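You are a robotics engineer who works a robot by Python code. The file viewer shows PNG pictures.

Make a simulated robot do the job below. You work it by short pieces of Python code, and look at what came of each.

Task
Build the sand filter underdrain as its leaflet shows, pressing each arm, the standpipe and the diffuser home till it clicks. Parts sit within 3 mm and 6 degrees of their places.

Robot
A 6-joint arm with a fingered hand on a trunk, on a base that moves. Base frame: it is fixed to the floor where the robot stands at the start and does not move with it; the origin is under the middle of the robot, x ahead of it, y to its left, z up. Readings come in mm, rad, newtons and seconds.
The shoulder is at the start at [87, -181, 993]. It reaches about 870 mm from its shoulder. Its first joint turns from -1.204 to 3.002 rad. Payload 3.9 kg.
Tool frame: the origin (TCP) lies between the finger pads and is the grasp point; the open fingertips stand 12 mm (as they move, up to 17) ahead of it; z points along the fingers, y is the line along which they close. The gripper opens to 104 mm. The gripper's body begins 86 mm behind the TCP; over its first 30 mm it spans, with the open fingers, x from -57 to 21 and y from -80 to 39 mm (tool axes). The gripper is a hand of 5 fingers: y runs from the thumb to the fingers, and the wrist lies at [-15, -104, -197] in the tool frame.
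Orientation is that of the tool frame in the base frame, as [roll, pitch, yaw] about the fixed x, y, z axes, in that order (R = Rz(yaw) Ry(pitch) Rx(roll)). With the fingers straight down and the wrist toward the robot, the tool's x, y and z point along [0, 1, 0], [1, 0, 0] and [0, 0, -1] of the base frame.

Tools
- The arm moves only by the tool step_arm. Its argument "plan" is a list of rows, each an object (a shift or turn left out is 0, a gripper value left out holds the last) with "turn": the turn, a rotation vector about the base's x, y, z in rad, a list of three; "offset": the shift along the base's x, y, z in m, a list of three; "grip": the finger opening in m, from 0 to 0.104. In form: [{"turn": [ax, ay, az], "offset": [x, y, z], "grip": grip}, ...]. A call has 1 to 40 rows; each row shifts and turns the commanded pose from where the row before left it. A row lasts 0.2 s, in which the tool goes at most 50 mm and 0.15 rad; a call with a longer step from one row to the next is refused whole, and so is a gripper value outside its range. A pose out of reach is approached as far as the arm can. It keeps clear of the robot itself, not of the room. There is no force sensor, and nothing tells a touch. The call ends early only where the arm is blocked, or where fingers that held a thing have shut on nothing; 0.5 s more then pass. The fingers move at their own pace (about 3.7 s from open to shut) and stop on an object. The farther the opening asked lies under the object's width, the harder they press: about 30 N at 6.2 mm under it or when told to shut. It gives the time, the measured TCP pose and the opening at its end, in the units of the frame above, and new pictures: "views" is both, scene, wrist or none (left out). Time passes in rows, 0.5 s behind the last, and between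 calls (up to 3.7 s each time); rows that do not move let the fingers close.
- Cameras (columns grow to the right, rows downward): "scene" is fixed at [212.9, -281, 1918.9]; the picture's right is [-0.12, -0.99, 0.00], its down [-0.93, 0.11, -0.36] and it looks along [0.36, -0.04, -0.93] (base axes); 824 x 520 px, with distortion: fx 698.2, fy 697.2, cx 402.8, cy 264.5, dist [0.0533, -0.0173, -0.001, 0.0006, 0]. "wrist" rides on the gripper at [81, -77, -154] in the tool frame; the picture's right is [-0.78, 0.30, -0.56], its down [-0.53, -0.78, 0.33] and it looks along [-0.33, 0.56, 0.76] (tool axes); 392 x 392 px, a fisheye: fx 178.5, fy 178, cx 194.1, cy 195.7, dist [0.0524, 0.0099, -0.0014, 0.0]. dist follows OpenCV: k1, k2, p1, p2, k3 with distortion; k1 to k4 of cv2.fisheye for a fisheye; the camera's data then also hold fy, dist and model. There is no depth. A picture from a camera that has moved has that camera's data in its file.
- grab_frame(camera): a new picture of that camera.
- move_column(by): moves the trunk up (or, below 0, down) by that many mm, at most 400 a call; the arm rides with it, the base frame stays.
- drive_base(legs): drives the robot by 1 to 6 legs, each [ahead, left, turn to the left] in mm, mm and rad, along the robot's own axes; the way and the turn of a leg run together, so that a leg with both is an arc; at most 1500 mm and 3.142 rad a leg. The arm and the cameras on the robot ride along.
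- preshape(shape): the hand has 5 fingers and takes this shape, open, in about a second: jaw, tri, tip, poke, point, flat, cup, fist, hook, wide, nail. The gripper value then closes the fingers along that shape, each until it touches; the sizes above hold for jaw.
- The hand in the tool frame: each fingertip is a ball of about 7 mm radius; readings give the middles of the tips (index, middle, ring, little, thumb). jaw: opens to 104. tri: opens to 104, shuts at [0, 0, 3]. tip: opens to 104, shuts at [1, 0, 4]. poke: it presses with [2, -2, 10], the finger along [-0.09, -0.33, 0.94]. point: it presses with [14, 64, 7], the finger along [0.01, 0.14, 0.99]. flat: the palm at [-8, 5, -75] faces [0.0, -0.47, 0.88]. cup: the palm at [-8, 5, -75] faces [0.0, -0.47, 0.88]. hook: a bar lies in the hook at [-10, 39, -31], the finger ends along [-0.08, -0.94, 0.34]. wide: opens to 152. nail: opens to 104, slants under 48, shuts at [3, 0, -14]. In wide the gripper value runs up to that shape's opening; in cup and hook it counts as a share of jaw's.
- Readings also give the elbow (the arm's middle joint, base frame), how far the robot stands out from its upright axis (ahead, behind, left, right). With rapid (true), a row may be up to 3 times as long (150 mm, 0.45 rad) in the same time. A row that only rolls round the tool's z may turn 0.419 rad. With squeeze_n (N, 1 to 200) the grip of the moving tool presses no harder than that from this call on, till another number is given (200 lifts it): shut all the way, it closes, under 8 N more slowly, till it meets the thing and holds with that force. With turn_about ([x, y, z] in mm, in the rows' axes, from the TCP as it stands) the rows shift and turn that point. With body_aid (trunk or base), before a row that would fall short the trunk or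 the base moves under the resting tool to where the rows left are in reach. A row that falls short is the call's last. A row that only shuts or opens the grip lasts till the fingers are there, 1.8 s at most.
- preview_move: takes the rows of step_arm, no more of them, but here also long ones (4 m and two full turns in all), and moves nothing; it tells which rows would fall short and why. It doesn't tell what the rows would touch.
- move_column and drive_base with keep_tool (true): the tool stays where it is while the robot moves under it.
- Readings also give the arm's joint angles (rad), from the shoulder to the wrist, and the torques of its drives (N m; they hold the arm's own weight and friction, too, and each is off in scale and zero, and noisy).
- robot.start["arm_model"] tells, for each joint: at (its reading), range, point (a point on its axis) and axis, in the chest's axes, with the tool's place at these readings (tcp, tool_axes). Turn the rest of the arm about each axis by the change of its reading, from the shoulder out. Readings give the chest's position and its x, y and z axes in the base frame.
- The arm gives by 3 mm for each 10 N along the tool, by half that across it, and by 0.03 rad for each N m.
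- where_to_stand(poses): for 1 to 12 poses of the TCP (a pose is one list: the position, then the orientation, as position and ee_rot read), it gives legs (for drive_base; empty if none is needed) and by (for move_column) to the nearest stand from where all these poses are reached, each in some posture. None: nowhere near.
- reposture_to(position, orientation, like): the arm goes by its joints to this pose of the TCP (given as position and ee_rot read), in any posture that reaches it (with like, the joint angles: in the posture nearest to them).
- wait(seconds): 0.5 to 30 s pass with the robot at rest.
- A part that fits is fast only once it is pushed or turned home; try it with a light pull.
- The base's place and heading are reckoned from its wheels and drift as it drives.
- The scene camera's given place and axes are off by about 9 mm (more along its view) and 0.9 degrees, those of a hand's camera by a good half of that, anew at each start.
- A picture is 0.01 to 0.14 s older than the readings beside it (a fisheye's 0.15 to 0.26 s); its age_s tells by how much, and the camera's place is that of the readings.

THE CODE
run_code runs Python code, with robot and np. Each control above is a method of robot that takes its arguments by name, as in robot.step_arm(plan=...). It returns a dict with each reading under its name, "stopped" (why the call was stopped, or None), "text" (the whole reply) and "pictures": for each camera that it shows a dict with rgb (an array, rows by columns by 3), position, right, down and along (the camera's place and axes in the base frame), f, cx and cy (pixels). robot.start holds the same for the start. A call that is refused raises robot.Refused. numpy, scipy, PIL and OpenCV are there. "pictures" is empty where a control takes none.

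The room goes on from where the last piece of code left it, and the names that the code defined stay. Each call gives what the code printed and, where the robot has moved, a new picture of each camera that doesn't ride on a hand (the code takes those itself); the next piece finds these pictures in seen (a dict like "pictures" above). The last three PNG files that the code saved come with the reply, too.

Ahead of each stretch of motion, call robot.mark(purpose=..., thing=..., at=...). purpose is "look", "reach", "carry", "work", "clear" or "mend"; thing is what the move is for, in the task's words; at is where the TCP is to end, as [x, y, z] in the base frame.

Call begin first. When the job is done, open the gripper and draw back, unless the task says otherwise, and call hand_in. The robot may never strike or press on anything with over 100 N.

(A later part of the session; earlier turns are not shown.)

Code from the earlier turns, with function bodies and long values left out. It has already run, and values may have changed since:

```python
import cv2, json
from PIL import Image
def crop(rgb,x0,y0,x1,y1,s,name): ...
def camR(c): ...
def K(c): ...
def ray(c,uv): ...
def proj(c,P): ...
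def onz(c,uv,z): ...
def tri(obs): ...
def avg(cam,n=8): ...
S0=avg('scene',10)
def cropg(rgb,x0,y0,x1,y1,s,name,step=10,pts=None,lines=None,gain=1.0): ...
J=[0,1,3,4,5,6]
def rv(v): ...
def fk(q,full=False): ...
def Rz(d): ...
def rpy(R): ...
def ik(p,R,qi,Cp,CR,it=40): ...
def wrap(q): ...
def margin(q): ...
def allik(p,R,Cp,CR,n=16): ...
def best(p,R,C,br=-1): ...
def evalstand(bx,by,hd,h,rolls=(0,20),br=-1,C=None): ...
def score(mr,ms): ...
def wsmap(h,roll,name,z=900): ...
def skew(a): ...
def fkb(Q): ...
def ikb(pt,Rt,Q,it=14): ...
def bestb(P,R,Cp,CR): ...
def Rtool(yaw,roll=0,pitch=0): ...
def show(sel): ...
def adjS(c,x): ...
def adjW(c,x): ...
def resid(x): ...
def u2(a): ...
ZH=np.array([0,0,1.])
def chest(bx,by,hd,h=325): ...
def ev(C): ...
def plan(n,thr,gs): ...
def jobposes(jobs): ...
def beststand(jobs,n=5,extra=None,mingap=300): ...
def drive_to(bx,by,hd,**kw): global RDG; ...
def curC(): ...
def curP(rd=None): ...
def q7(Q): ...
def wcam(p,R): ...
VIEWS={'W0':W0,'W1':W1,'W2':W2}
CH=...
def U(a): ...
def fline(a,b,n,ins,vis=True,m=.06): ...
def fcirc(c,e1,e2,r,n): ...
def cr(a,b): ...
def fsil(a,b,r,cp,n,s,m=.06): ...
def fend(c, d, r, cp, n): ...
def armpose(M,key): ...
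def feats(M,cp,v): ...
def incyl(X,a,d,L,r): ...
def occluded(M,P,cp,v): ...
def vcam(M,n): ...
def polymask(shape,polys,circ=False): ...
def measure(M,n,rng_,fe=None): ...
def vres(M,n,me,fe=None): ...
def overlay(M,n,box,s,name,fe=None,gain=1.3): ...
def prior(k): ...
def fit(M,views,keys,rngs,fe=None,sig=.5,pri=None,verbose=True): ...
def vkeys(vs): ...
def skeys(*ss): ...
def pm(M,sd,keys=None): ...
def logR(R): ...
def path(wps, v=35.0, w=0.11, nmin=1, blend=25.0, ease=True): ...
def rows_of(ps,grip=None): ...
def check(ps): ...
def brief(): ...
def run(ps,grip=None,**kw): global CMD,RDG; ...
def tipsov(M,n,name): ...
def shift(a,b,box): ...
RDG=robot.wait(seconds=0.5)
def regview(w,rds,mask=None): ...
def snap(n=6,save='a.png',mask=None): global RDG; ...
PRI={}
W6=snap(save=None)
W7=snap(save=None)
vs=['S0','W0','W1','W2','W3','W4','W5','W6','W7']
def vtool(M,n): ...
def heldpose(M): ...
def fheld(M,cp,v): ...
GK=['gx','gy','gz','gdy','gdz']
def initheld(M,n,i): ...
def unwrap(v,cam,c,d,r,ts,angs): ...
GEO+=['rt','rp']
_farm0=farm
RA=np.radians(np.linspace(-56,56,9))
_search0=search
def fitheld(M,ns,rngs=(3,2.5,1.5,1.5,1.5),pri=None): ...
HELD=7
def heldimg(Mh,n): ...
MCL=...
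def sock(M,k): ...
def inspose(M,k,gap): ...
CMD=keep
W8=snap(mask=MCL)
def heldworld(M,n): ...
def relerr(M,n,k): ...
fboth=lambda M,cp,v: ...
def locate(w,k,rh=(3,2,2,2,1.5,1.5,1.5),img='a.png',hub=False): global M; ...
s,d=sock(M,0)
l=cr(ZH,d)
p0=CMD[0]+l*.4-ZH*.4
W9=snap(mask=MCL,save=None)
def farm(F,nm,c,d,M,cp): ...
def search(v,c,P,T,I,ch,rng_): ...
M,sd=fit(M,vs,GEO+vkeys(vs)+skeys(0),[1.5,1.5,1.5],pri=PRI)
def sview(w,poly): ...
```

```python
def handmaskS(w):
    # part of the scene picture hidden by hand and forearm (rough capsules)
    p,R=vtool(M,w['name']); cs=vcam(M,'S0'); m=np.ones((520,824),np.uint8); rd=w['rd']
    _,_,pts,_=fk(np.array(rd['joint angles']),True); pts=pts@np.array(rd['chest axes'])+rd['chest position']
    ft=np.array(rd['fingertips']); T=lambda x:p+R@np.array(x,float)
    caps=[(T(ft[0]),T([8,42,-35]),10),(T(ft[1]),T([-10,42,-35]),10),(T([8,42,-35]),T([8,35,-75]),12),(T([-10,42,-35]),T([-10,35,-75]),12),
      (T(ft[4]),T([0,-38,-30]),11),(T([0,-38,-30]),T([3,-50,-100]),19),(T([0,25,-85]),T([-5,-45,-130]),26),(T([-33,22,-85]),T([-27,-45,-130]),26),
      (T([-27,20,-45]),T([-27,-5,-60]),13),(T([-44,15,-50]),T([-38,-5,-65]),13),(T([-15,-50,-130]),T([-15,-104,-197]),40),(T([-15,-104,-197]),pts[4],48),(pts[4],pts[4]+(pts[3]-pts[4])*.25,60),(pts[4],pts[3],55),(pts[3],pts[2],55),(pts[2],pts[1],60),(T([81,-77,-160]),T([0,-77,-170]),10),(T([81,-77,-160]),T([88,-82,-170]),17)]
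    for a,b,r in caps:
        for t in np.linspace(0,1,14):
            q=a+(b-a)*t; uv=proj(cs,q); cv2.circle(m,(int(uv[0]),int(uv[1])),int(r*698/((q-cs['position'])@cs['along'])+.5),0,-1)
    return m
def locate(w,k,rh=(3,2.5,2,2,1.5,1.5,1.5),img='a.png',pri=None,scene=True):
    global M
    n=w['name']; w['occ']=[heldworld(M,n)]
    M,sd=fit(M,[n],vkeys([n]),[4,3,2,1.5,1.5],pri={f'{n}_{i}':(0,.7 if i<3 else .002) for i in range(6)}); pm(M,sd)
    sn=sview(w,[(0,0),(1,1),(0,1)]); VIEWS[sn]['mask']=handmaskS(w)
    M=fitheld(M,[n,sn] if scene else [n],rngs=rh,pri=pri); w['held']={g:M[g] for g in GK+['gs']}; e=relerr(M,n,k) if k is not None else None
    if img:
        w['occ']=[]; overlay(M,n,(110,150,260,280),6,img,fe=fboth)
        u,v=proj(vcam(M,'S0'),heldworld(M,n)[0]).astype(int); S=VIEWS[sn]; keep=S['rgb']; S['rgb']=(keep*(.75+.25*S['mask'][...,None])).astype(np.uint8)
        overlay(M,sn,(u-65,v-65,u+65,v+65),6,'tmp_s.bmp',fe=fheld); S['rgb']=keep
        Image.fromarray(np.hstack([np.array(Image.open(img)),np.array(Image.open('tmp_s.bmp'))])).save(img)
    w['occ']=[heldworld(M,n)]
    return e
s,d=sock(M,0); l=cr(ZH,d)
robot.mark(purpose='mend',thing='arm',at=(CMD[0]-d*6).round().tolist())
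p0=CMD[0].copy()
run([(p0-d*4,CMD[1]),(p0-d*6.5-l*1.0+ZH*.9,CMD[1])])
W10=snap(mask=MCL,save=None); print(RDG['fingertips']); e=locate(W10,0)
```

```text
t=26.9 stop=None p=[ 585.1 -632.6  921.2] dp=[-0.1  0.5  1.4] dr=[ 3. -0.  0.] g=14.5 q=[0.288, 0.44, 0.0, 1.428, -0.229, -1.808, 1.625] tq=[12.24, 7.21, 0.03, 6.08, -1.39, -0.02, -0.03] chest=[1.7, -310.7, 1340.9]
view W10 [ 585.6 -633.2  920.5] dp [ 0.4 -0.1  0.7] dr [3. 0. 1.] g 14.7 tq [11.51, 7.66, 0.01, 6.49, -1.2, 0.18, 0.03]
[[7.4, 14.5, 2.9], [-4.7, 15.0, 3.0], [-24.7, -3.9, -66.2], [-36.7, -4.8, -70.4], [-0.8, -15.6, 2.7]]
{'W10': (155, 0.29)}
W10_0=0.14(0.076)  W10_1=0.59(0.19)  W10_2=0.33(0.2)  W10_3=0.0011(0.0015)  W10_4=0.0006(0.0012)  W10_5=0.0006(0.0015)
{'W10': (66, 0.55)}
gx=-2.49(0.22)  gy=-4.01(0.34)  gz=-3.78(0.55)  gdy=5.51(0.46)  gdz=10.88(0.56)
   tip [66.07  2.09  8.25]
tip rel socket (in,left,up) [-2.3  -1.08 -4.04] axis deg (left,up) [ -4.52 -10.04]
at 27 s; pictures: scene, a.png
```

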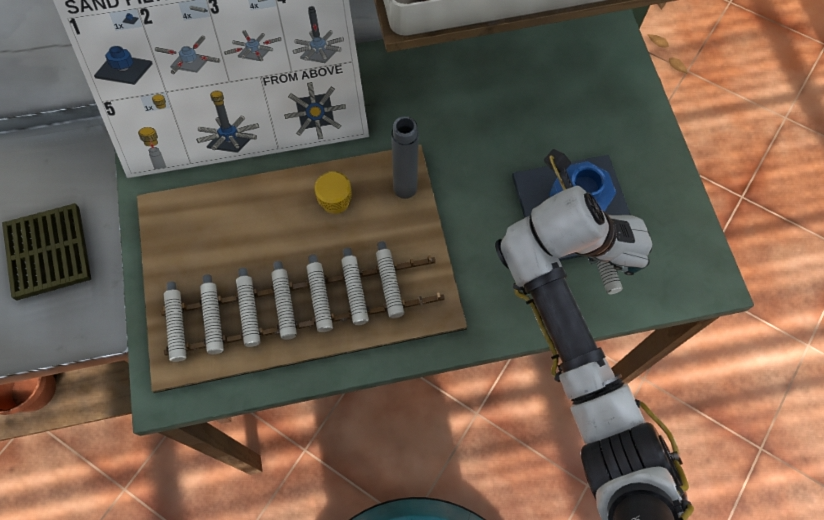

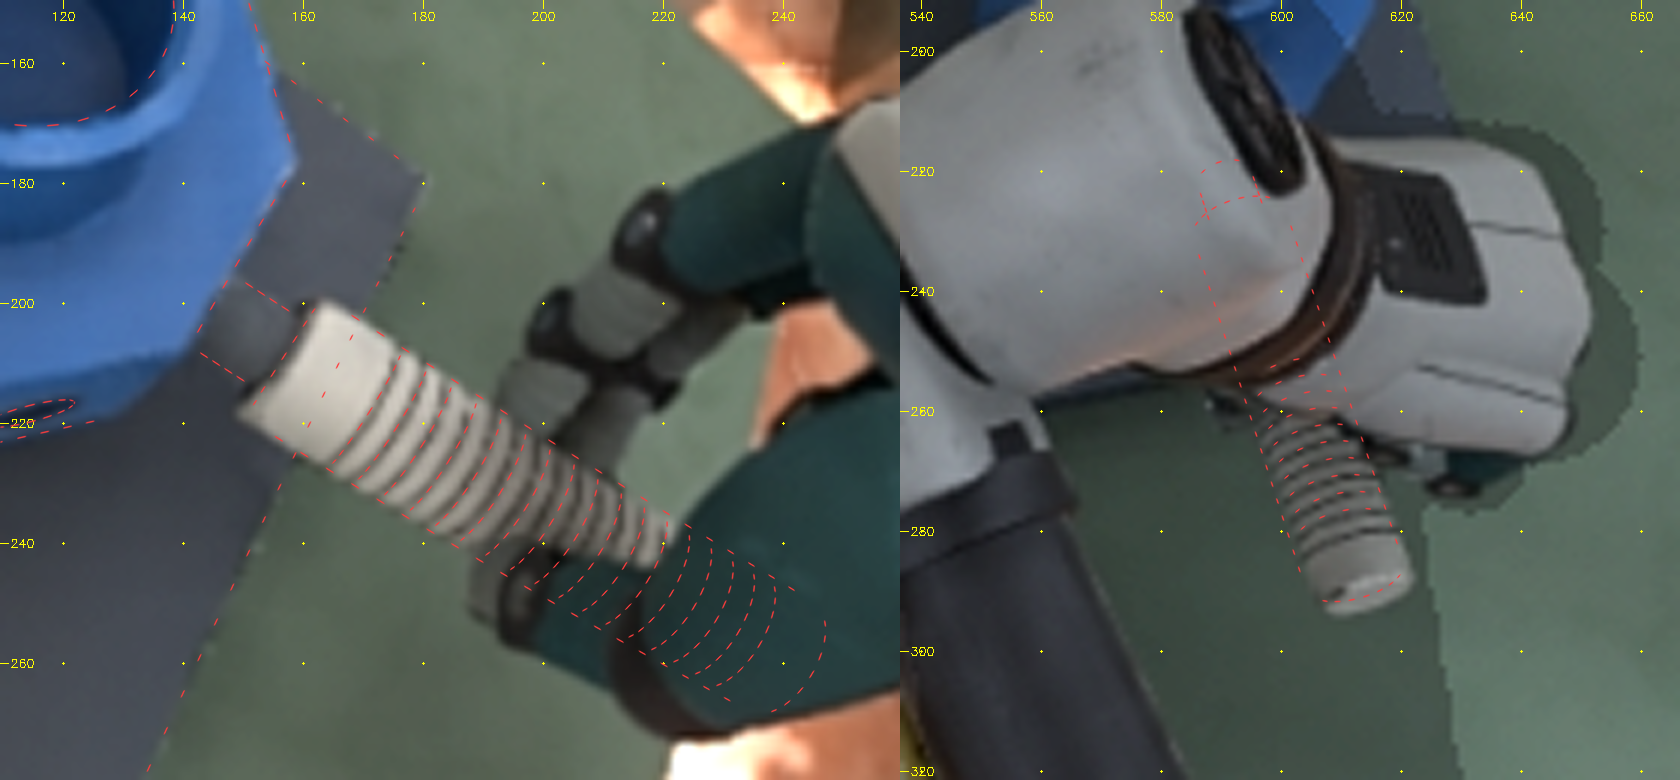

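```python
def handmaskS(w):
    p,R=vtool(M,w['name']); cs=vcam(M,'S0'); m=np.ones((520,824),np.uint8); rd=w['rd']
    _,_,pts,_=fk(np.array(rd['joint angles']),True); pts=pts@np.array(rd['chest axes'])+rd['chest position']
    ft=np.array(rd['fingertips']); T=lambda x:p+R@np.array(x,float)
    caps=[(T(ft[0]),T([8,40,-35]),9),(T(ft[1]),T([-10,40,-35]),9),(T([8,40,-35]),T([8,30,-75]),11),(T([-10,40,-35]),T([-10,30,-75]),11),
      (T(ft[4]),T([0,-38,-30]),11),(T([0,-38,-30]),T([3,-50,-100]),18),(T([0,16,-85]),T([-5,-45,-130]),25),(T([-33,14,-85]),T([-27,-45,-130]),25),
      (T([-27,20,-45]),T([-27,-5,-60]),11),(T([-44,15,-50]),T([-38,-5,-65]),11),(T([-15,-55,-135]),T([-15,-104,-197]),38),(T([81,-77,-160]),T([0,-77,-170]),10),(T([81,-77,-160]),T([88,-82,-170]),17)]
    _,_,_,axs=fk(np.array(rd['joint angles']),True); axs=axs@np.array(rd['chest axes']); f1=pts[3]+axs[3]*206
    caps+=[(T([-15,-104,-197]),pts[4],40),(pts[4],f1,40),(f1,pts[3],33),(pts[3],pts[2],48),(pts[2],pts[1],55)]
    for a,b,r in caps:
        for t in np.linspace(0,1,14):
            q=a+(b-a)*t; uv=proj(cs,q); cv2.circle(m,(int(uv[0]),int(uv[1])),int(r*698/((q-cs['position'])@cs['along'])+.5),0,-1)
    return m
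CH['G']=(0,1,0); CH['L']=(.5,.5,.5)
def fheld(M,cp,v):
    p,R=vtool(M,v.get('wv',v['name'])); c,d=heldpose(M); F={}; c=p+R@c; d=R@d; farm(F,'h',c,d,M,cp)
    if not v.get('onrack'):
        for k in('h_g1','h_g-1','h_ge'): F[k]=('L',F[k][1])
    return F
def fitheld(M,ns,rngs=None,pri=None,span=4):
    keep={n:(VIEWS[n].get('occ',[]),VIEWS[n]['arms']) for n in ns}
    for n in ns: VIEWS[n]['occ']=[]; VIEWS[n]['arms']=[a for a in VIEWS[n]['arms'] if a!=('r',HELD)]
    out=[]
    for dx in np.arange(-span,span+.1,2):
        Mh=dict(M); Mh['gx']+=dx
        p1={'gx':(Mh['gx'],.2),'gy':(M['gy'],3),'gz':(M['gz'],.1),'gdy':(M['gdy'],3),'gdz':(M['gdz'],.1)}
        Mh,_=fit(Mh,ns,GK,[4,2.5],fe=fheld,sig=.5,pri=p1,verbose=False)
        p2={'gx':(Mh['gx'],3),'gy':(M['gy'],3),'gz':(M['gz'],1.5),'gdy':(M['gdy'],3),'gdz':(M['gdz'],2)}; p2.update(pri or {})
        Mh,sd=fit(Mh,ns,GK,[2,2,2,1.5,1.5,1.5],fe=fheld,sig=.25,pri=p2,verbose=False)
        sc=0
        for n in ns:
            me=measure(Mh,n,1.5,fheld); r=vres(Mh,n,me,fheld)
            if len(r): sc+=(np.exp(-(r/.3)**2)*np.concatenate([np.full(len(me[k][1]),3 if '_e' in k else 1) for k in me])).sum()
        out.append((sc,Mh,p2))
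    print('starts',[(round(s),round(m['gx'],1)) for s,m,_ in out]); _,Mh,p2=max(out,key=lambda a:a[0])
    Mh,sd=fit(Mh,ns,GK,[1.5],fe=fheld,sig=.25,pri=p2); pm(Mh,sd)
    for n in ns: VIEWS[n]['occ'],VIEWS[n]['arms']=keep[n]
    c,d=heldpose(Mh); print('   tip',(c+d*(M['al']/2+M['sl'])).round(2)); return Mh
M.update(gx=-2,gy=0,gz=2.9,gdy=0,gdz=.3)
e=locate(W10,0)
Mh=fitheld(M,['W10']); relerr(Mh,'W10',0)
```

```text
{'W10': (155, 0.28)}
W10_0=0.14(0.076)  W10_1=0.59(0.19)  W10_2=0.33(0.2)  W10_3=0.0011(0.0015)  W10_4=0.0006(0.0012)  W10_5=0.0006(0.0015)
starts [(97, np.float64(-6.8)), (62, np.float64(-3.1)), (109, np.float64(-2.0)), (109, np.float64(-2.0)), (98, np.float64(3.0))]
{'W10': (87, 0.16), 'SW10': (47, 0.14)}
gx=-1.98(0.11)  gy=-0.48(0.076)  gz=3.48(0.1)  gdy=0.49(0.18)  gdz=0.50(0.32)
   tip [67.89  0.08  4.04]
tip rel socket (in,left,up) [-0.48  0.93  0.17] axis deg (left,up) [-0.   -0.62]
starts [(66, np.float64(-6.9)), (58, np.float64(-5.8)), (66, np.float64(-1.7)), (65, np.float64(-1.6)), (68, np.float64(3.4))]
{'W10': (88, 0.14)}
gx=3.44(0.38)  gy=-0.51(0.29)  gz=2.96(0.53)  gdy=-0.25(0.43)  gdz=-0.04(0.53)
   tip [73.32 -0.8   2.92]
tip rel socket (in,left,up) [4.94 1.85 1.27] axis deg (left,up) [ 0.68 -0.13]
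at 27 s; pictures: a.png
```

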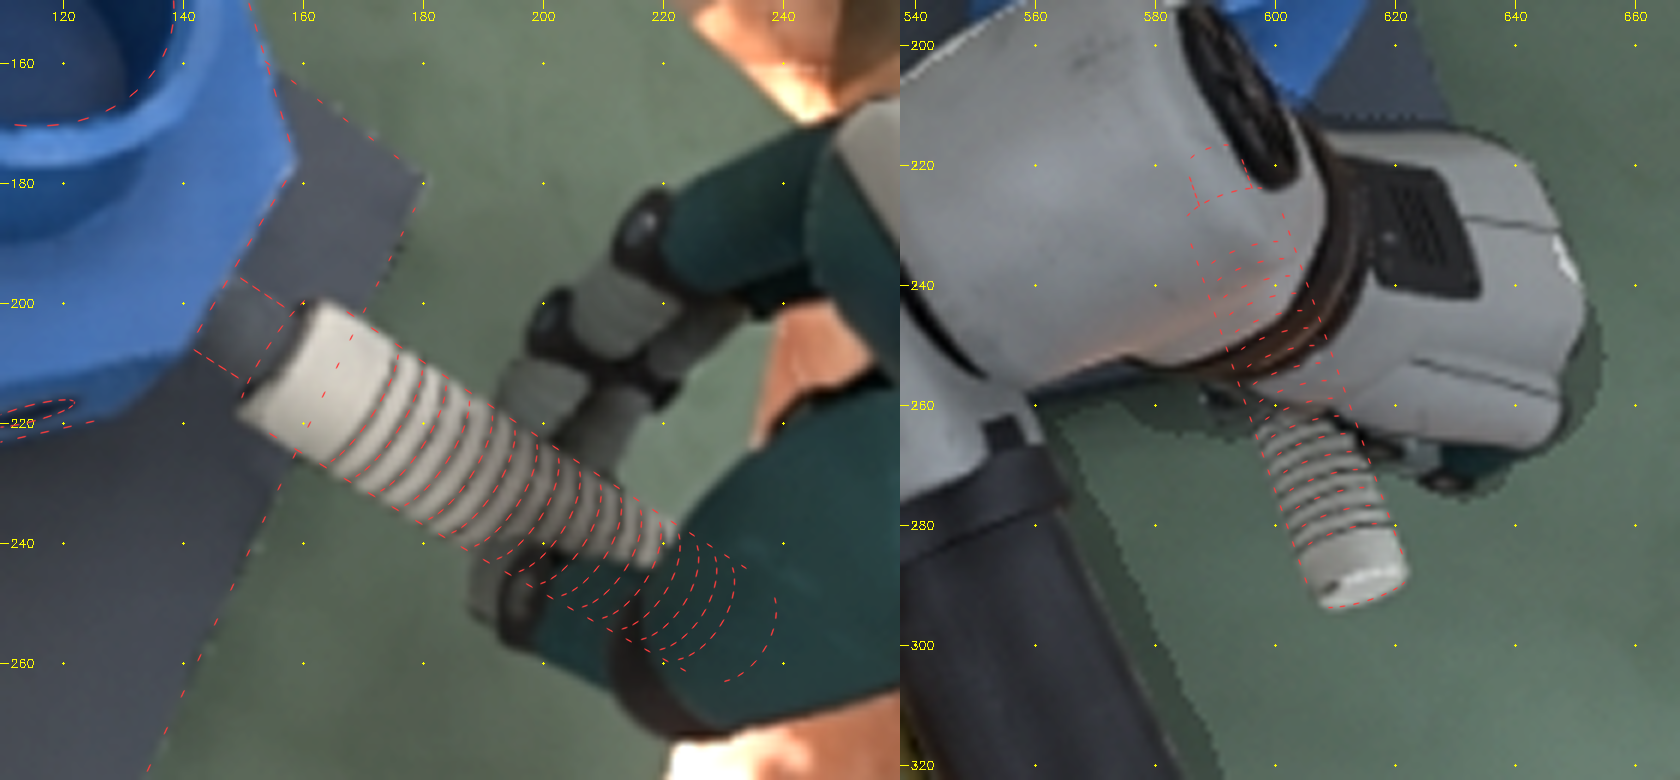

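```python
robot.mark(purpose='work',thing='arm',at=(CMD[0]+d*18).round().tolist())
p0=CMD[0]-l*1.1
run([(p0,CMD[1])]+[(p0+d*x,CMD[1]) for x in (1.5,3,4.5)])
W11=snap(mask=MCL,save=None); print(RDG['fingertips']); e=locate(W11,0)
```

```text
t=28.5 stop=None p=[ 586.6 -636.6  918.8] dp=[-3.2 -2.8 -1. ] dr=[ 1.  5. -1.] g=15.4 q=[0.297, 0.442, 0.0, 1.408, -0.229, -1.799, 1.621] tq=[13.61, 8.18, -0.1, 6.49, -1.27, 1.25, 0.14] chest=[0.5, -308.3, 1340.6]
view W11 [ 587.1 -636.6  919. ] dp [-2.7 -2.8 -0.7] dr [ 2.  4. -0.] g 15.4 tq [13.4, 8.04, 0.11, 6.77, -1.26, 1.16, 0.18]
[[7.1, 15.5, 3.5], [-10.9, 15.1, 3.1], [-24.7, -3.9, -66.2], [-36.7, -4.8, -70.4], [-0.8, -15.6, 2.7]]
{'W11': (139, 0.28)}
W11_0=-0.42(0.081)  W11_1=1.03(0.2)  W11_2=0.59(0.2)  W11_3=0.0017(0.0015)  W11_4=0.0004(0.0011)  W11_5=0.0003(0.0015)
starts [(80, np.float64(-7.5)), (102, np.float64(-3.0)), (102, np.float64(-2.9)), (101, np.float64(-2.9)), (89, np.float64(2.3))]
{'W11': (75, 0.09), 'SW11': (45, 0.16)}
gx=-2.95(0.14)  gy=-1.07(0.084)  gz=3.58(0.11)  gdy=5.20(0.22)  gdz=1.85(0.42)
   tip [66.65  4.77  5.65]
tip rel socket (in,left,up) [-1.05 -6.87 -2.93] axis deg (left,up) [-4.41 -2.11]
at 29 s; pictures: scene, a.png
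```

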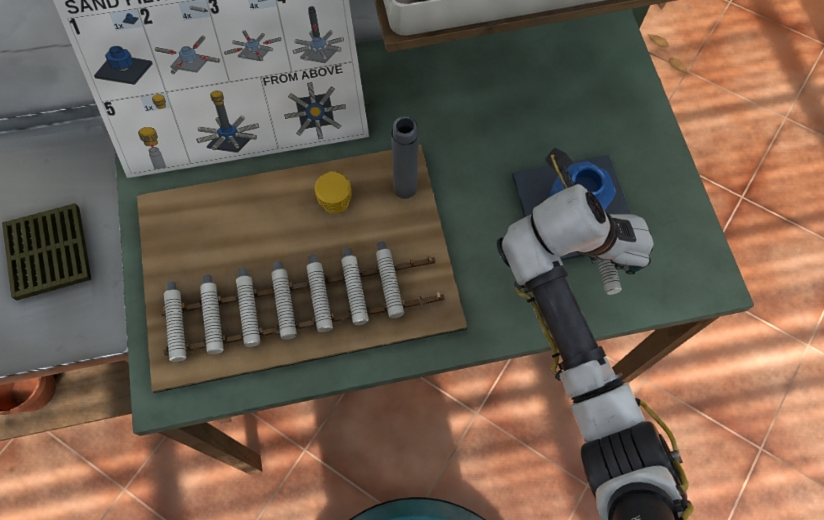

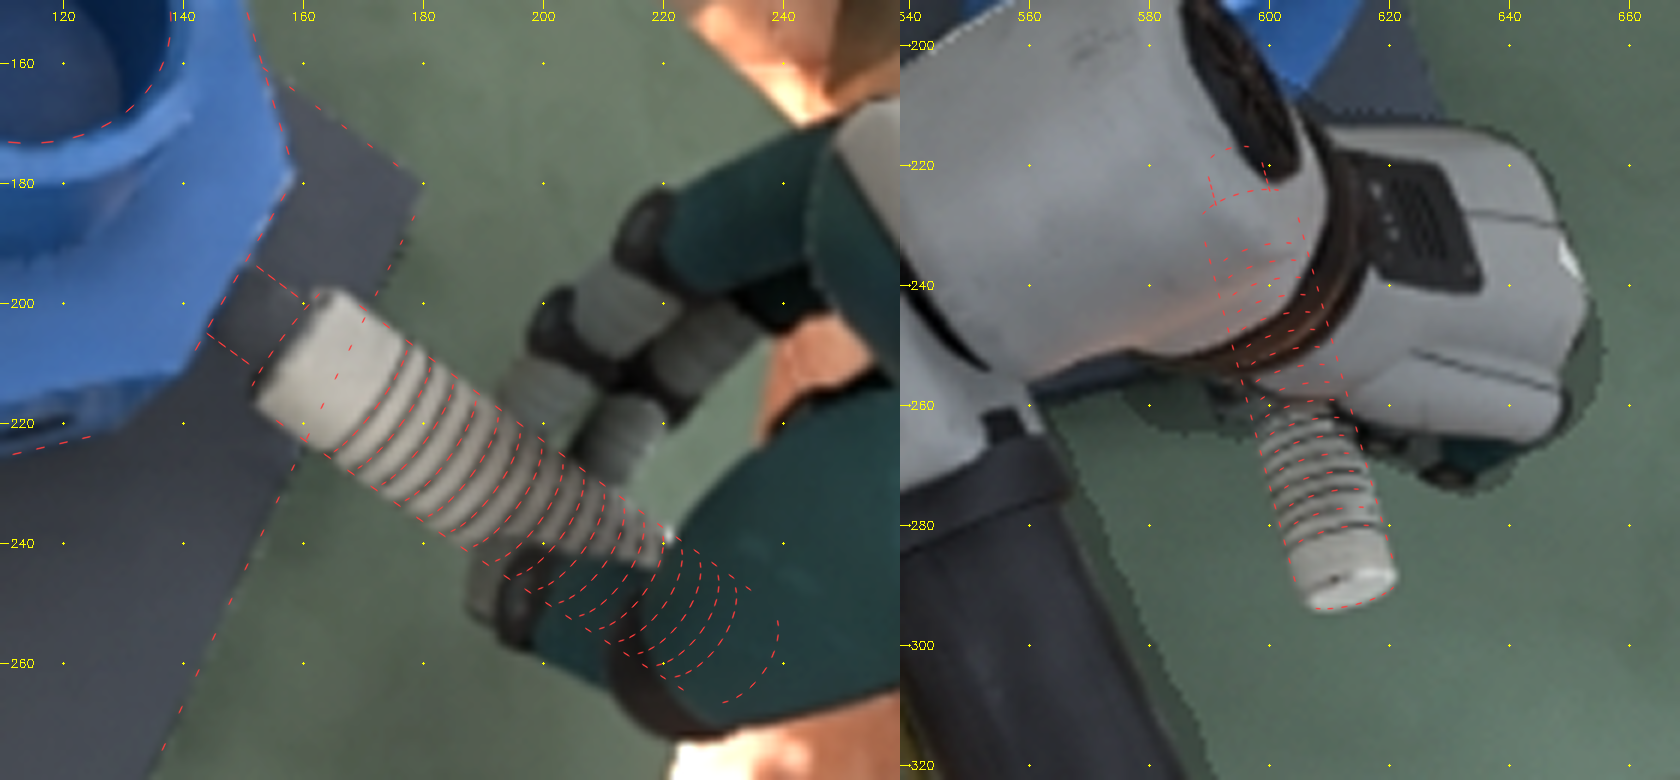

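```python
for n in('W8','W9','W10','W11'):
    pr={f'{n}_{i}':(0,.7 if i<3 else .002) for i in range(6)}
    Mh,sd=fit(M,[n],vkeys([n])+['ha','pa'],[5,4,3,2,1.5,1.5],pri=pr); pm(Mh,sd)
overlay(Mh,'W11',(30,100,240,300),5,'a.png',fe=fboth)
ims=[cv2.resize(v['rgb'][150:230,545:630],None,fx=5,fy=5,interpolation=cv2.INTER_CUBIC) for v in (S0,W9['S'],W10['S'],W11['S'])]
Image.fromarray(np.hstack(ims)).save('b.png')
```

```text
{'W8': (151, 0.25)}
W8_0=-0.14(0.077)  W8_1=0.09(0.24)  W8_2=0.68(0.21)  W8_3=0.0004(0.0015)  W8_4=0.0007(0.0012)  W8_5=0.0001(0.0019)  ha=5.43(0.28)  pa=5.49(0.19)
{'W9': (140, 0.22)}
W9_0=-0.18(0.077)  W9_1=0.16(0.23)  W9_2=-0.12(0.2)  W9_3=0.0010(0.0015)  W9_4=0.0017(0.0012)  W9_5=0.0002(0.0019)  ha=5.58(0.3)  pa=5.69(0.19)
{'W10': (155, 0.29)}
W10_0=0.14(0.077)  W10_1=0.59(0.23)  W10_2=0.33(0.21)  W10_3=0.0011(0.0015)  W10_4=0.0006(0.0012)  W10_5=0.0005(0.0019)  ha=5.63(0.3)  pa=5.56(0.2)
{'W11': (139, 0.32)}
W11_0=-0.42(0.081)  W11_1=0.99(0.23)  W11_2=0.64(0.21)  W11_3=0.0015(0.0015)  W11_4=0.0004(0.0012)  W11_5=0.0010(0.0019)  ha=5.73(0.34)  pa=5.71(0.19)
at 29 s; pictures: a.png, b.png
```

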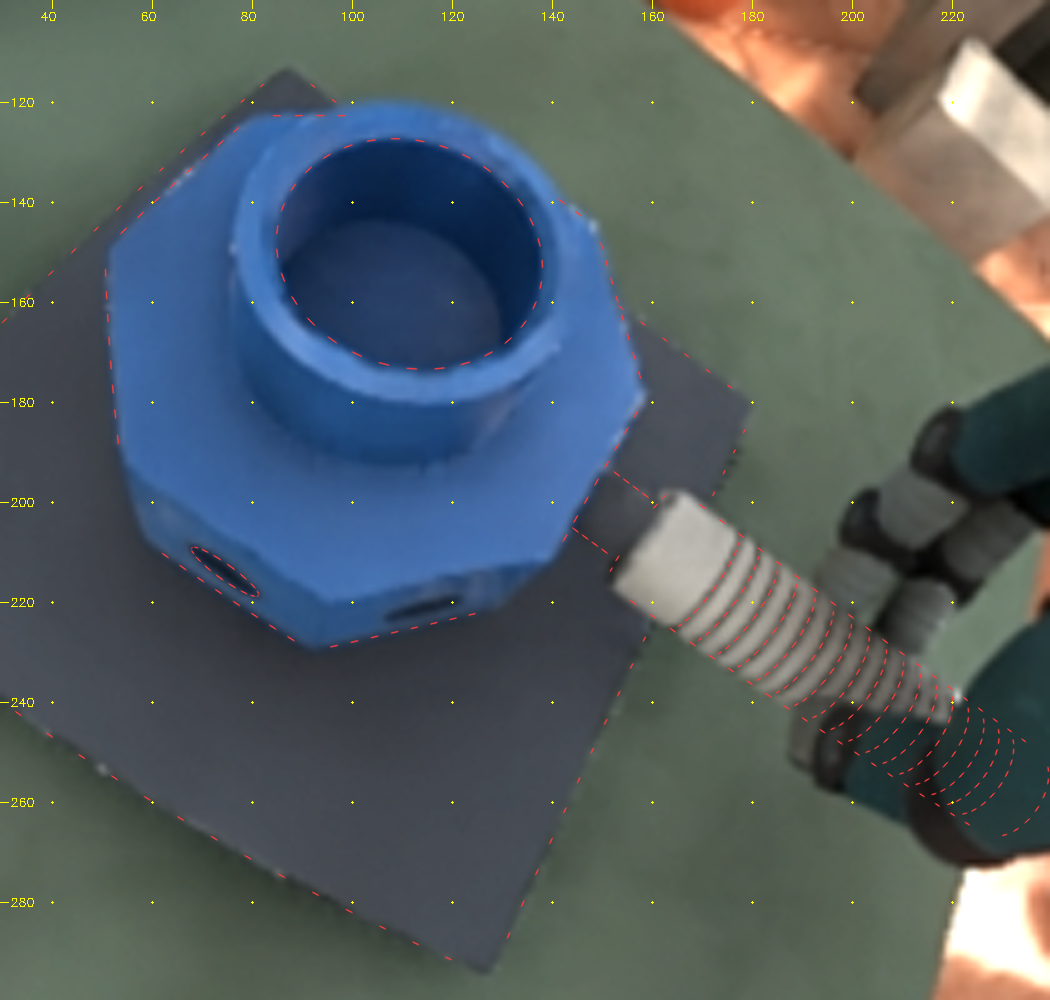

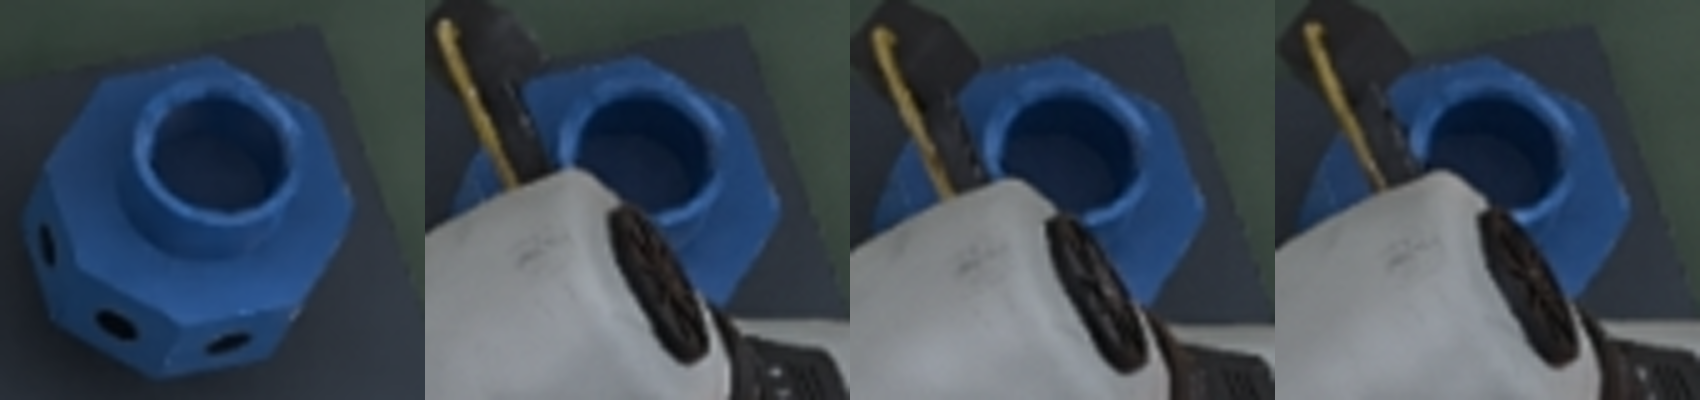

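```python
seq=[]
for i in range(3):
    RDG=robot.wait(seconds=0.5); brief(); print(np.array(RDG['fingertips'])[[0,1,4]].tolist())
    f=avg('wrist',2); seq.append(f); print(shift(W11,f,(148,192,172,228)),shift(W11,f,(45,110,135,235)))
Image.fromarray(np.hstack([cv2.resize(v['rgb'][170:270,135:235],None,fx=4,fy=4,interpolation=cv2.INTER_CUBIC) for v in [W11]+seq])).save('a.png')
```

```text
t=29.5 stop=None p=[ 586.7 -636.7  918.8] dp=[-3.1 -2.9 -1. ] dr=[1. 5. 0.] g=15.4 q=[0.297, 0.442, 0.0, 1.407, -0.227, -1.799, 1.621] tq=[13.58, 8.07, 0.16, 6.56, -1.25, 1.23, 0.18] chest=[0.5, -308.4, 1340.6]
[[7.1, 15.5, 3.5], [-10.9, 15.1, 3.1], [-0.8, -15.6, 2.7]]
[0.008 0.088] [ 0.018 -0.026]
t=30.0 stop=None p=[ 586.7 -636.7  918.8] dp=[-3.1 -2.9 -1. ] dr=[1. 5. 0.] g=15.4 q=[0.297, 0.442, 0.0, 1.407, -0.227, -1.799, 1.621] tq=[13.57, 7.81, -0.08, 6.72, -1.28, 1.24, 0.22] chest=[0.5, -308.4, 1340.6]
[[7.1, 15.5, 3.5], [-10.9, 15.1, 3.1], [-0.8, -15.6, 2.7]]
[0.067 0.117] [0.014 0.072]
t=30.5 stop=None p=[ 586.7 -636.7  918.8] dp=[-3.1 -2.9 -1. ] dr=[1. 5. 0.] g=15.4 q=[0.297, 0.442, 0.0, 1.407, -0.227, -1.799, 1.621] tq=[13.55, 8.0, 0.19, 7.03, -1.26, 1.24, 0.22] chest=[0.5, -308.4, 1340.6]
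[[7.1, 15.5, 3.5], [-10.9, 15.1, 3.1], [-0.8, -15.6, 2.7]]
[0.04  0.244] [-0.023  0.054]
at 30 s; pictures: scene, a.png
```

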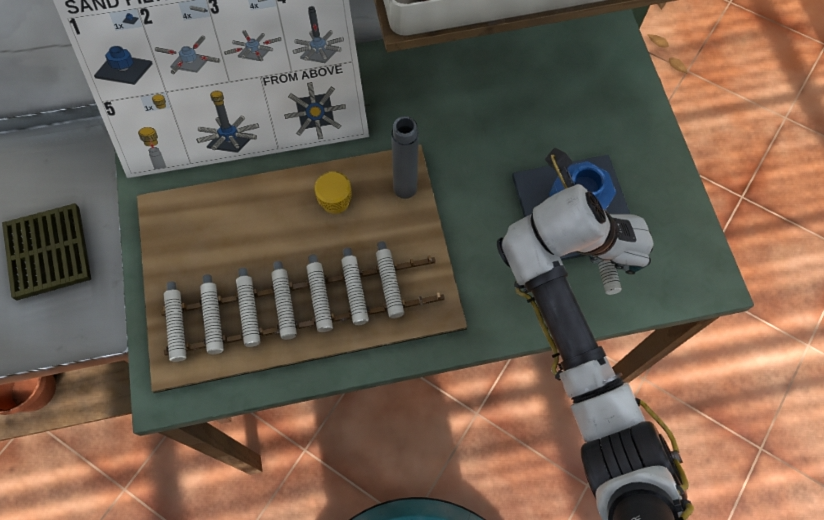

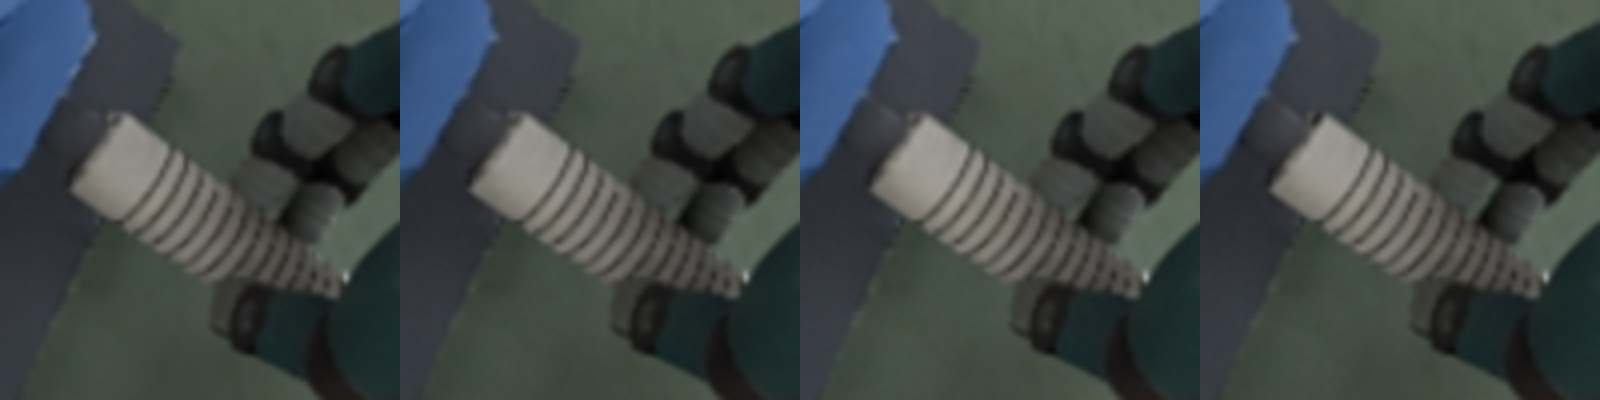

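```python
TSD=np.array([.45,.35,.25,.06,.08,.03])
def force(rd,tq,tq0,at):
    _,_,pts,axs=fk(np.array(rd['joint angles']),True); CRt=np.array(rd['chest axes']); pts=pts@CRt+rd['chest position']; axs=axs@CRt
    p,R=curP(rd); Jt=np.cross(axs,(p+R@np.array(at,float)-pts)/1000); dt=(np.array(tq)-np.array(tq0))[J]
    F=np.linalg.lstsq(Jt/TSD[:,None],-dt/TSD,rcond=None)[0]; sd=np.sqrt(np.diag(np.linalg.inv((Jt/TSD[:,None]).T@(Jt/TSD[:,None]))))
    return F,sd,(Jt@F+dt)/TSD
tq0=np.mean([[10.88,7.39,0.07,6.24,-1.4,0.13,0.05],[11.2,7.15,0.23,6.5,-1.35,0.01,0.04],[12.24,7.21,0.03,6.08,-1.39,-0.02,-0.03],[11.51,7.66,0.01,6.49,-1.2,0.18,0.03]],0)
B=np.array([d,l,ZH])
for w,tq in((W9,[14.9,6.74,.3,7.9,-.7,2.35,.265]),(W11,[13.55,8.02,.1,6.72,-1.26,1.22,.19])):
    F,sd_,r_=force(w['rd'],tq,tq0,[66,0,3]); print(B@F,sd_,r_)
cropg(W6['rgb'],170,55,235,110,16,'a.png',gain=2.5,step=1000)
cropg(W6['rgb'],60,235,150,340,10,'b.png',gain=1.6,step=1000)
```

```text
[-10.647  -1.237   2.438] [0.451 0.407 0.539] [ 0.103  1.395  1.085  1.423 -0.752  0.969]
[-5.532  0.633  1.216] [0.457 0.409 0.538] [ 0.981  1.483 -0.351  0.315  0.011 -0.642]
at 30 s; pictures: a.png, b.png
```

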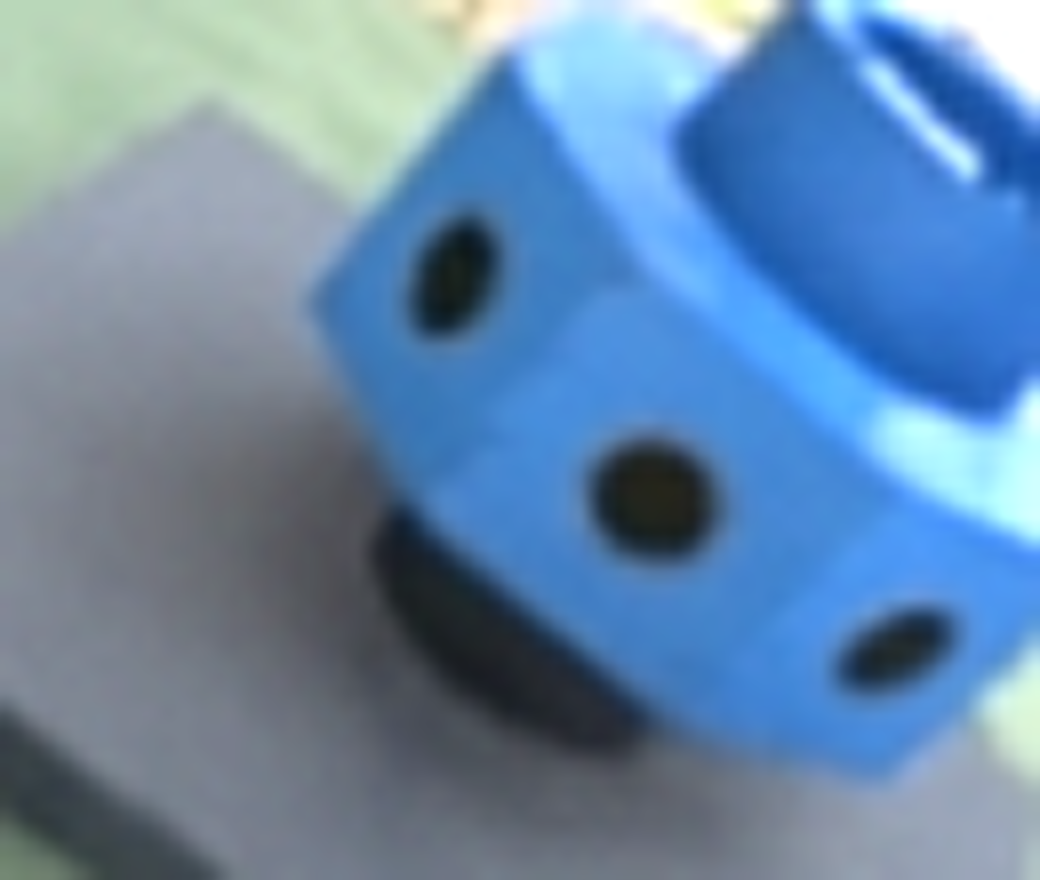

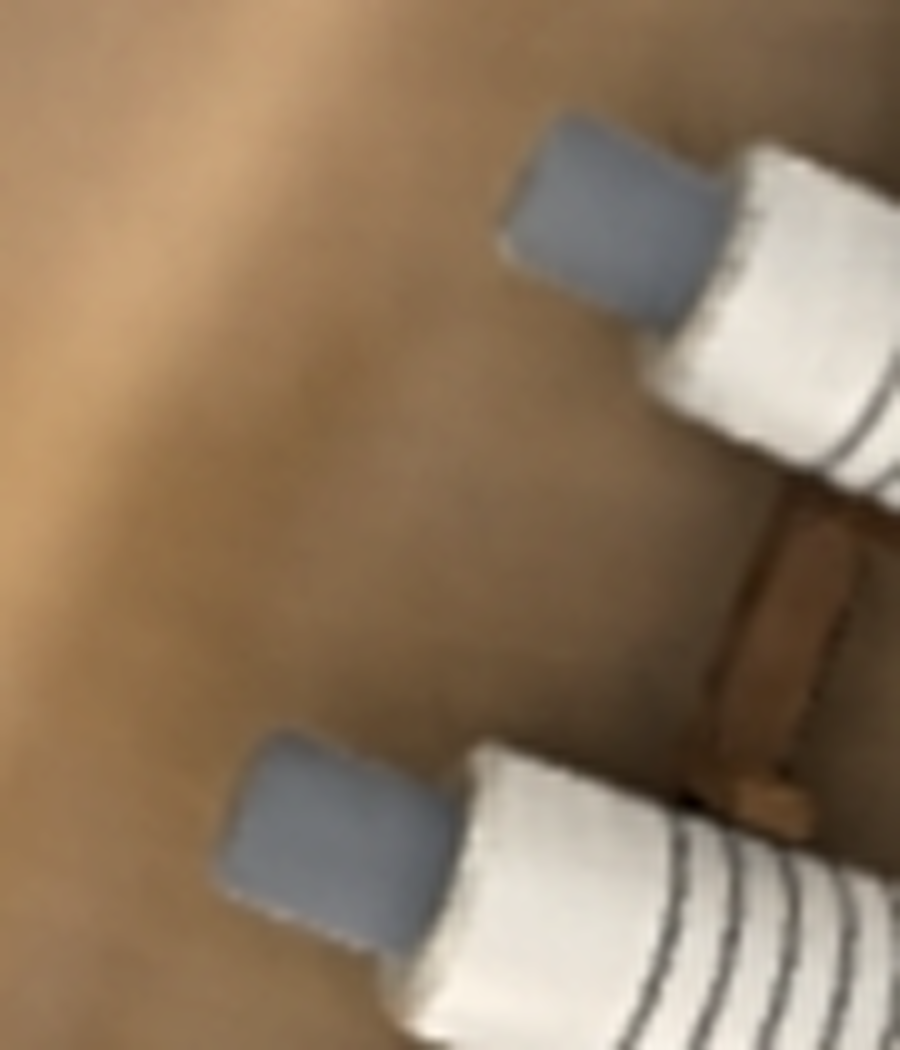

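```python
def strip(vs_,box,s,name,gain=1.8,cols=3):
    x0,y0,x1,y1=box; ims=[cv2.resize(np.clip(v['rgbf'][y0:y1,x0:x1]*gain,0,255).astype(np.uint8),None,fx=s,fy=s,interpolation=cv2.INTER_CUBIC) for v in vs_]
    while len(ims)%cols: ims.append(ims[0]*0)
    Image.fromarray(np.vstack([np.hstack(ims[i:i+cols]) for i in range(0,len(ims),cols)])).save(name)
strip([W6,W7,W8,W9,W10,W11],(170,170,260,270),6,'a.png')
for w in [W6,W7,W8,W9,W10,W11]: print(w['name'],np.array(w['rd']['fingertips'])[[0,1,4]].tolist(),w['rd']['grip_width'],vtool(M,w['name'])[0]-w['cmd'][0],w['rd']['robot x, y, heading'],w['rd']['chest position'],w['rd']['chest axes'][2])
```

```text
W6 [[8.0, 27.2, 3.8], [-9.1, 26.6, 4.6], [0.1, -27.8, 3.2]] 39.0 [-0.341 -0.579 -0.77 ] [30.3, -295.9, 0.351] [2.3, -306.3, 1341.0] [0.0026, -0.0008, 1.0]
W7 [[6.4, 16.8, 4.1], [-10.7, 17.2, 4.2], [-0.6, -14.9, 4.0]] 16.1 [ 0.082  0.007 -0.29 ] [30.3, -295.9, 0.351] [2.5, -305.9, 1341.1] [0.0027, -0.0006, 1.0]
W8 [[9.2, 15.9, 3.6], [-10.3, 16.3, 3.6], [-1.3, -14.3, 3.0]] 15.9 [ 0.052 -0.946  0.807] [30.3, -295.9, 0.351] [0.3, -309.4, 1341.3] [0.0026, -0.0026, 1.0]
W9 [[7.7, 15.9, 3.0], [-14.2, 15.8, 3.7], [-4.0, -16.0, 3.4]] 15.9 [-4.472 -0.618  0.177] [30.3, -295.9, 0.351] [0.1, -310.8, 1341.3] [0.0008, -0.0027, 1.0]
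W10 [[7.4, 14.5, 2.9], [-4.7, 15.0, 3.0], [-0.8, -15.6, 2.7]] 14.7 [0.497 0.521 1.081] [30.3, -295.9, 0.351] [1.6, -310.8, 1340.9] [0.0023, -0.0028, 1.0]
W11 [[7.1, 15.5, 3.5], [-10.9, 15.1, 3.1], [-0.8, -15.6, 2.7]] 15.4 [-3.121 -1.775 -0.126] [30.2, -295.9, 0.351] [0.5, -308.4, 1340.6] [0.0015, -0.0026, 1.0]
at 30 s; pictures: a.png
```

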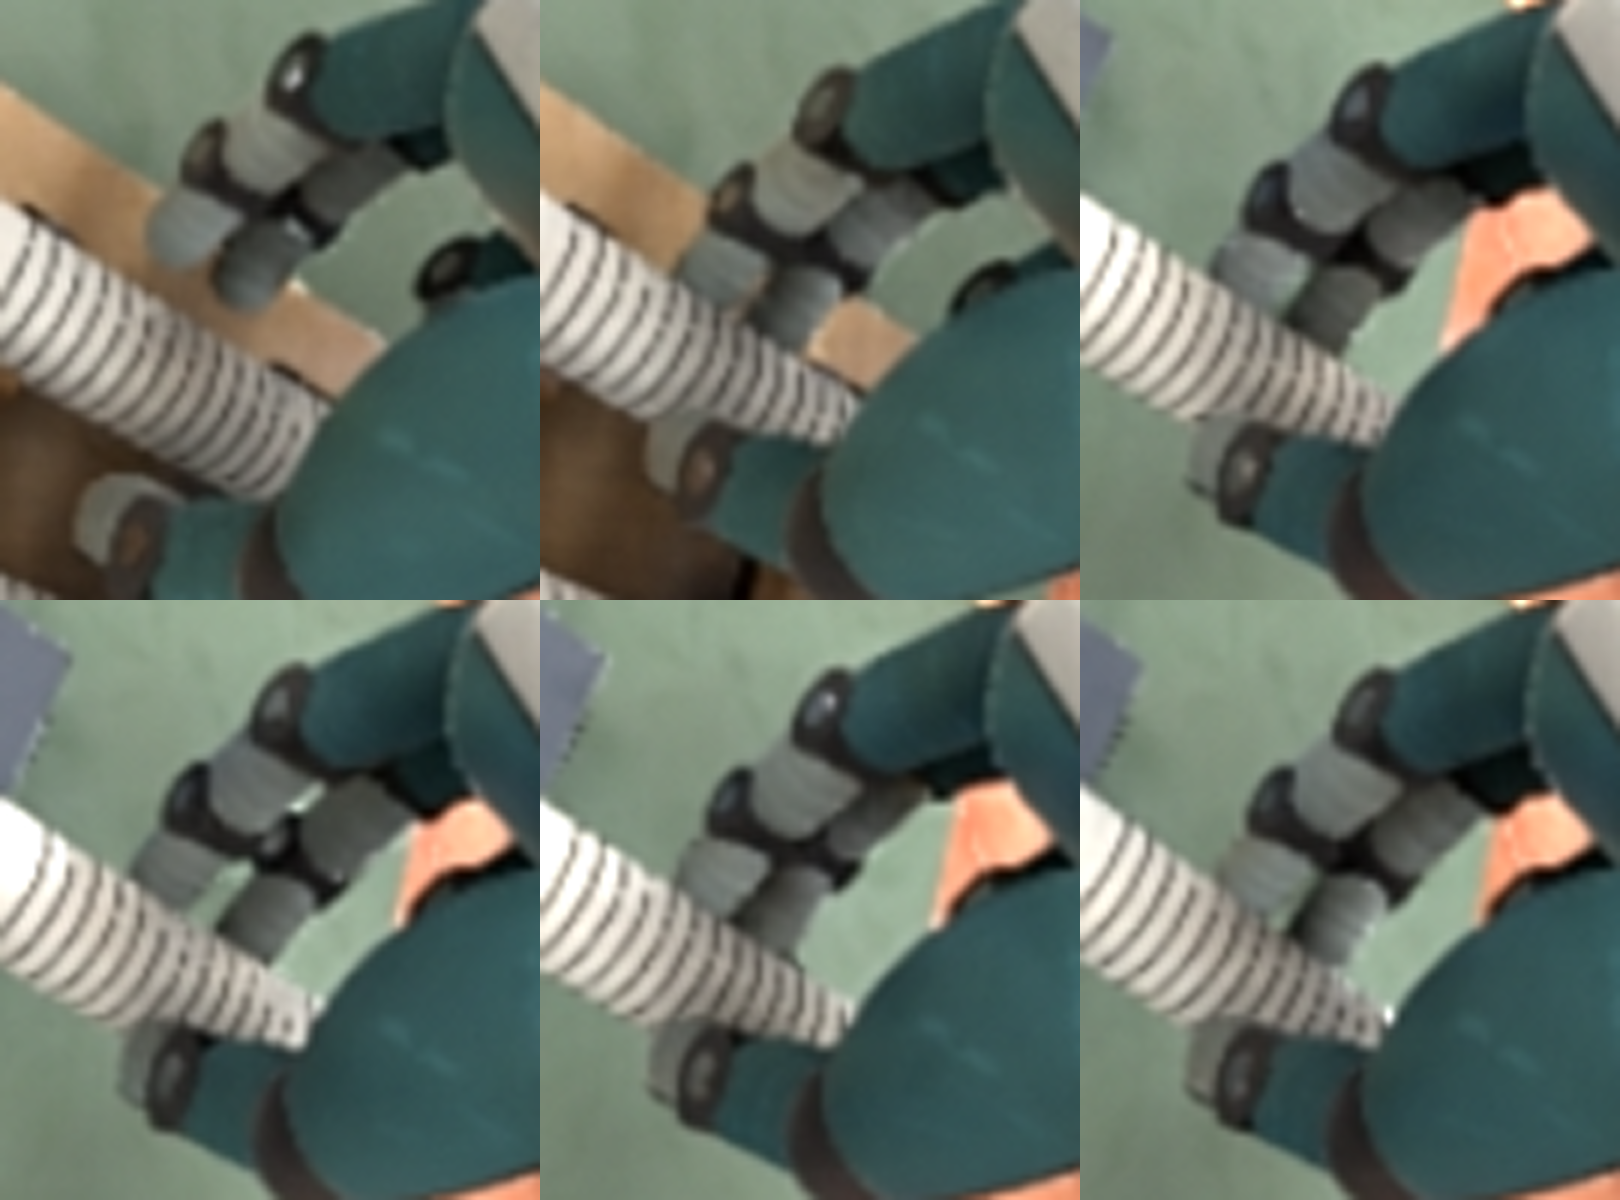

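```python
robot.mark(purpose='mend',thing='arm',at=(CMD[0]-d*6).round().tolist())
p0=CMD[0].copy()
run([(p0-d*2,CMD[1]),(p0-d*4,CMD[1]),(p0-d*6+l*1+ZH*.5,CMD[1])],squeeze_n=15)
W12=snap(mask=MCL,save=None); print(RDG['fingertips']); e=locate(W12,0)
```

```text
t=31.6 stop=None p=[ 584.6 -635.9  921. ] dp=[ 0.9 -2.5  0.7] dr=[4. 1. 0.] g=16.3 q=[0.279, 0.445, 0.0, 1.438, -0.222, -1.812, 1.625] tq=[11.58, 8.18, -0.05, 5.83, -1.25, 0.07, -0.04] chest=[1.7, -309.3, 1340.3]
view W12 [ 584.3 -635.9  920.9] dp [ 0.6 -2.6  0.6] dr [3. 1. 0.] g 15.6 tq [11.84, 7.86, 0.06, 6.17, -1.32, 0.06, 0.01]
[[8.4, 16.2, 3.3], [-8.2, 15.2, 4.0], [-24.7, -3.9, -66.2], [-36.7, -4.8, -70.4], [0.4, -16.1, 2.6]]
{'W12': (157, 0.3)}
W12_0=-0.57(0.075)  W12_1=1.23(0.19)  W12_2=0.21(0.2)  W12_3=0.0006(0.0015)  W12_4=0.0001(0.0011)  W12_5=0.0019(0.0015)
starts [(91, np.float64(-6.5)), (75, np.float64(-3.1)), (113, np.float64(-1.7)), (114, np.float64(-1.7)), (49, np.float64(1.9))]
{'W12': (83, 0.12), 'SW12': (47, 0.13)}
gx=-1.74(0.12)  gy=-0.69(0.074)  gz=4.02(0.11)  gdy=3.08(0.19)  gdz=0.13(0.35)
   tip [68.05  2.77  4.17]
tip rel socket (in,left,up) [-2.46 -3.61  0.23] axis deg (left,up) [-2.35 -0.31]
at 32 s; pictures: scene, a.png
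```

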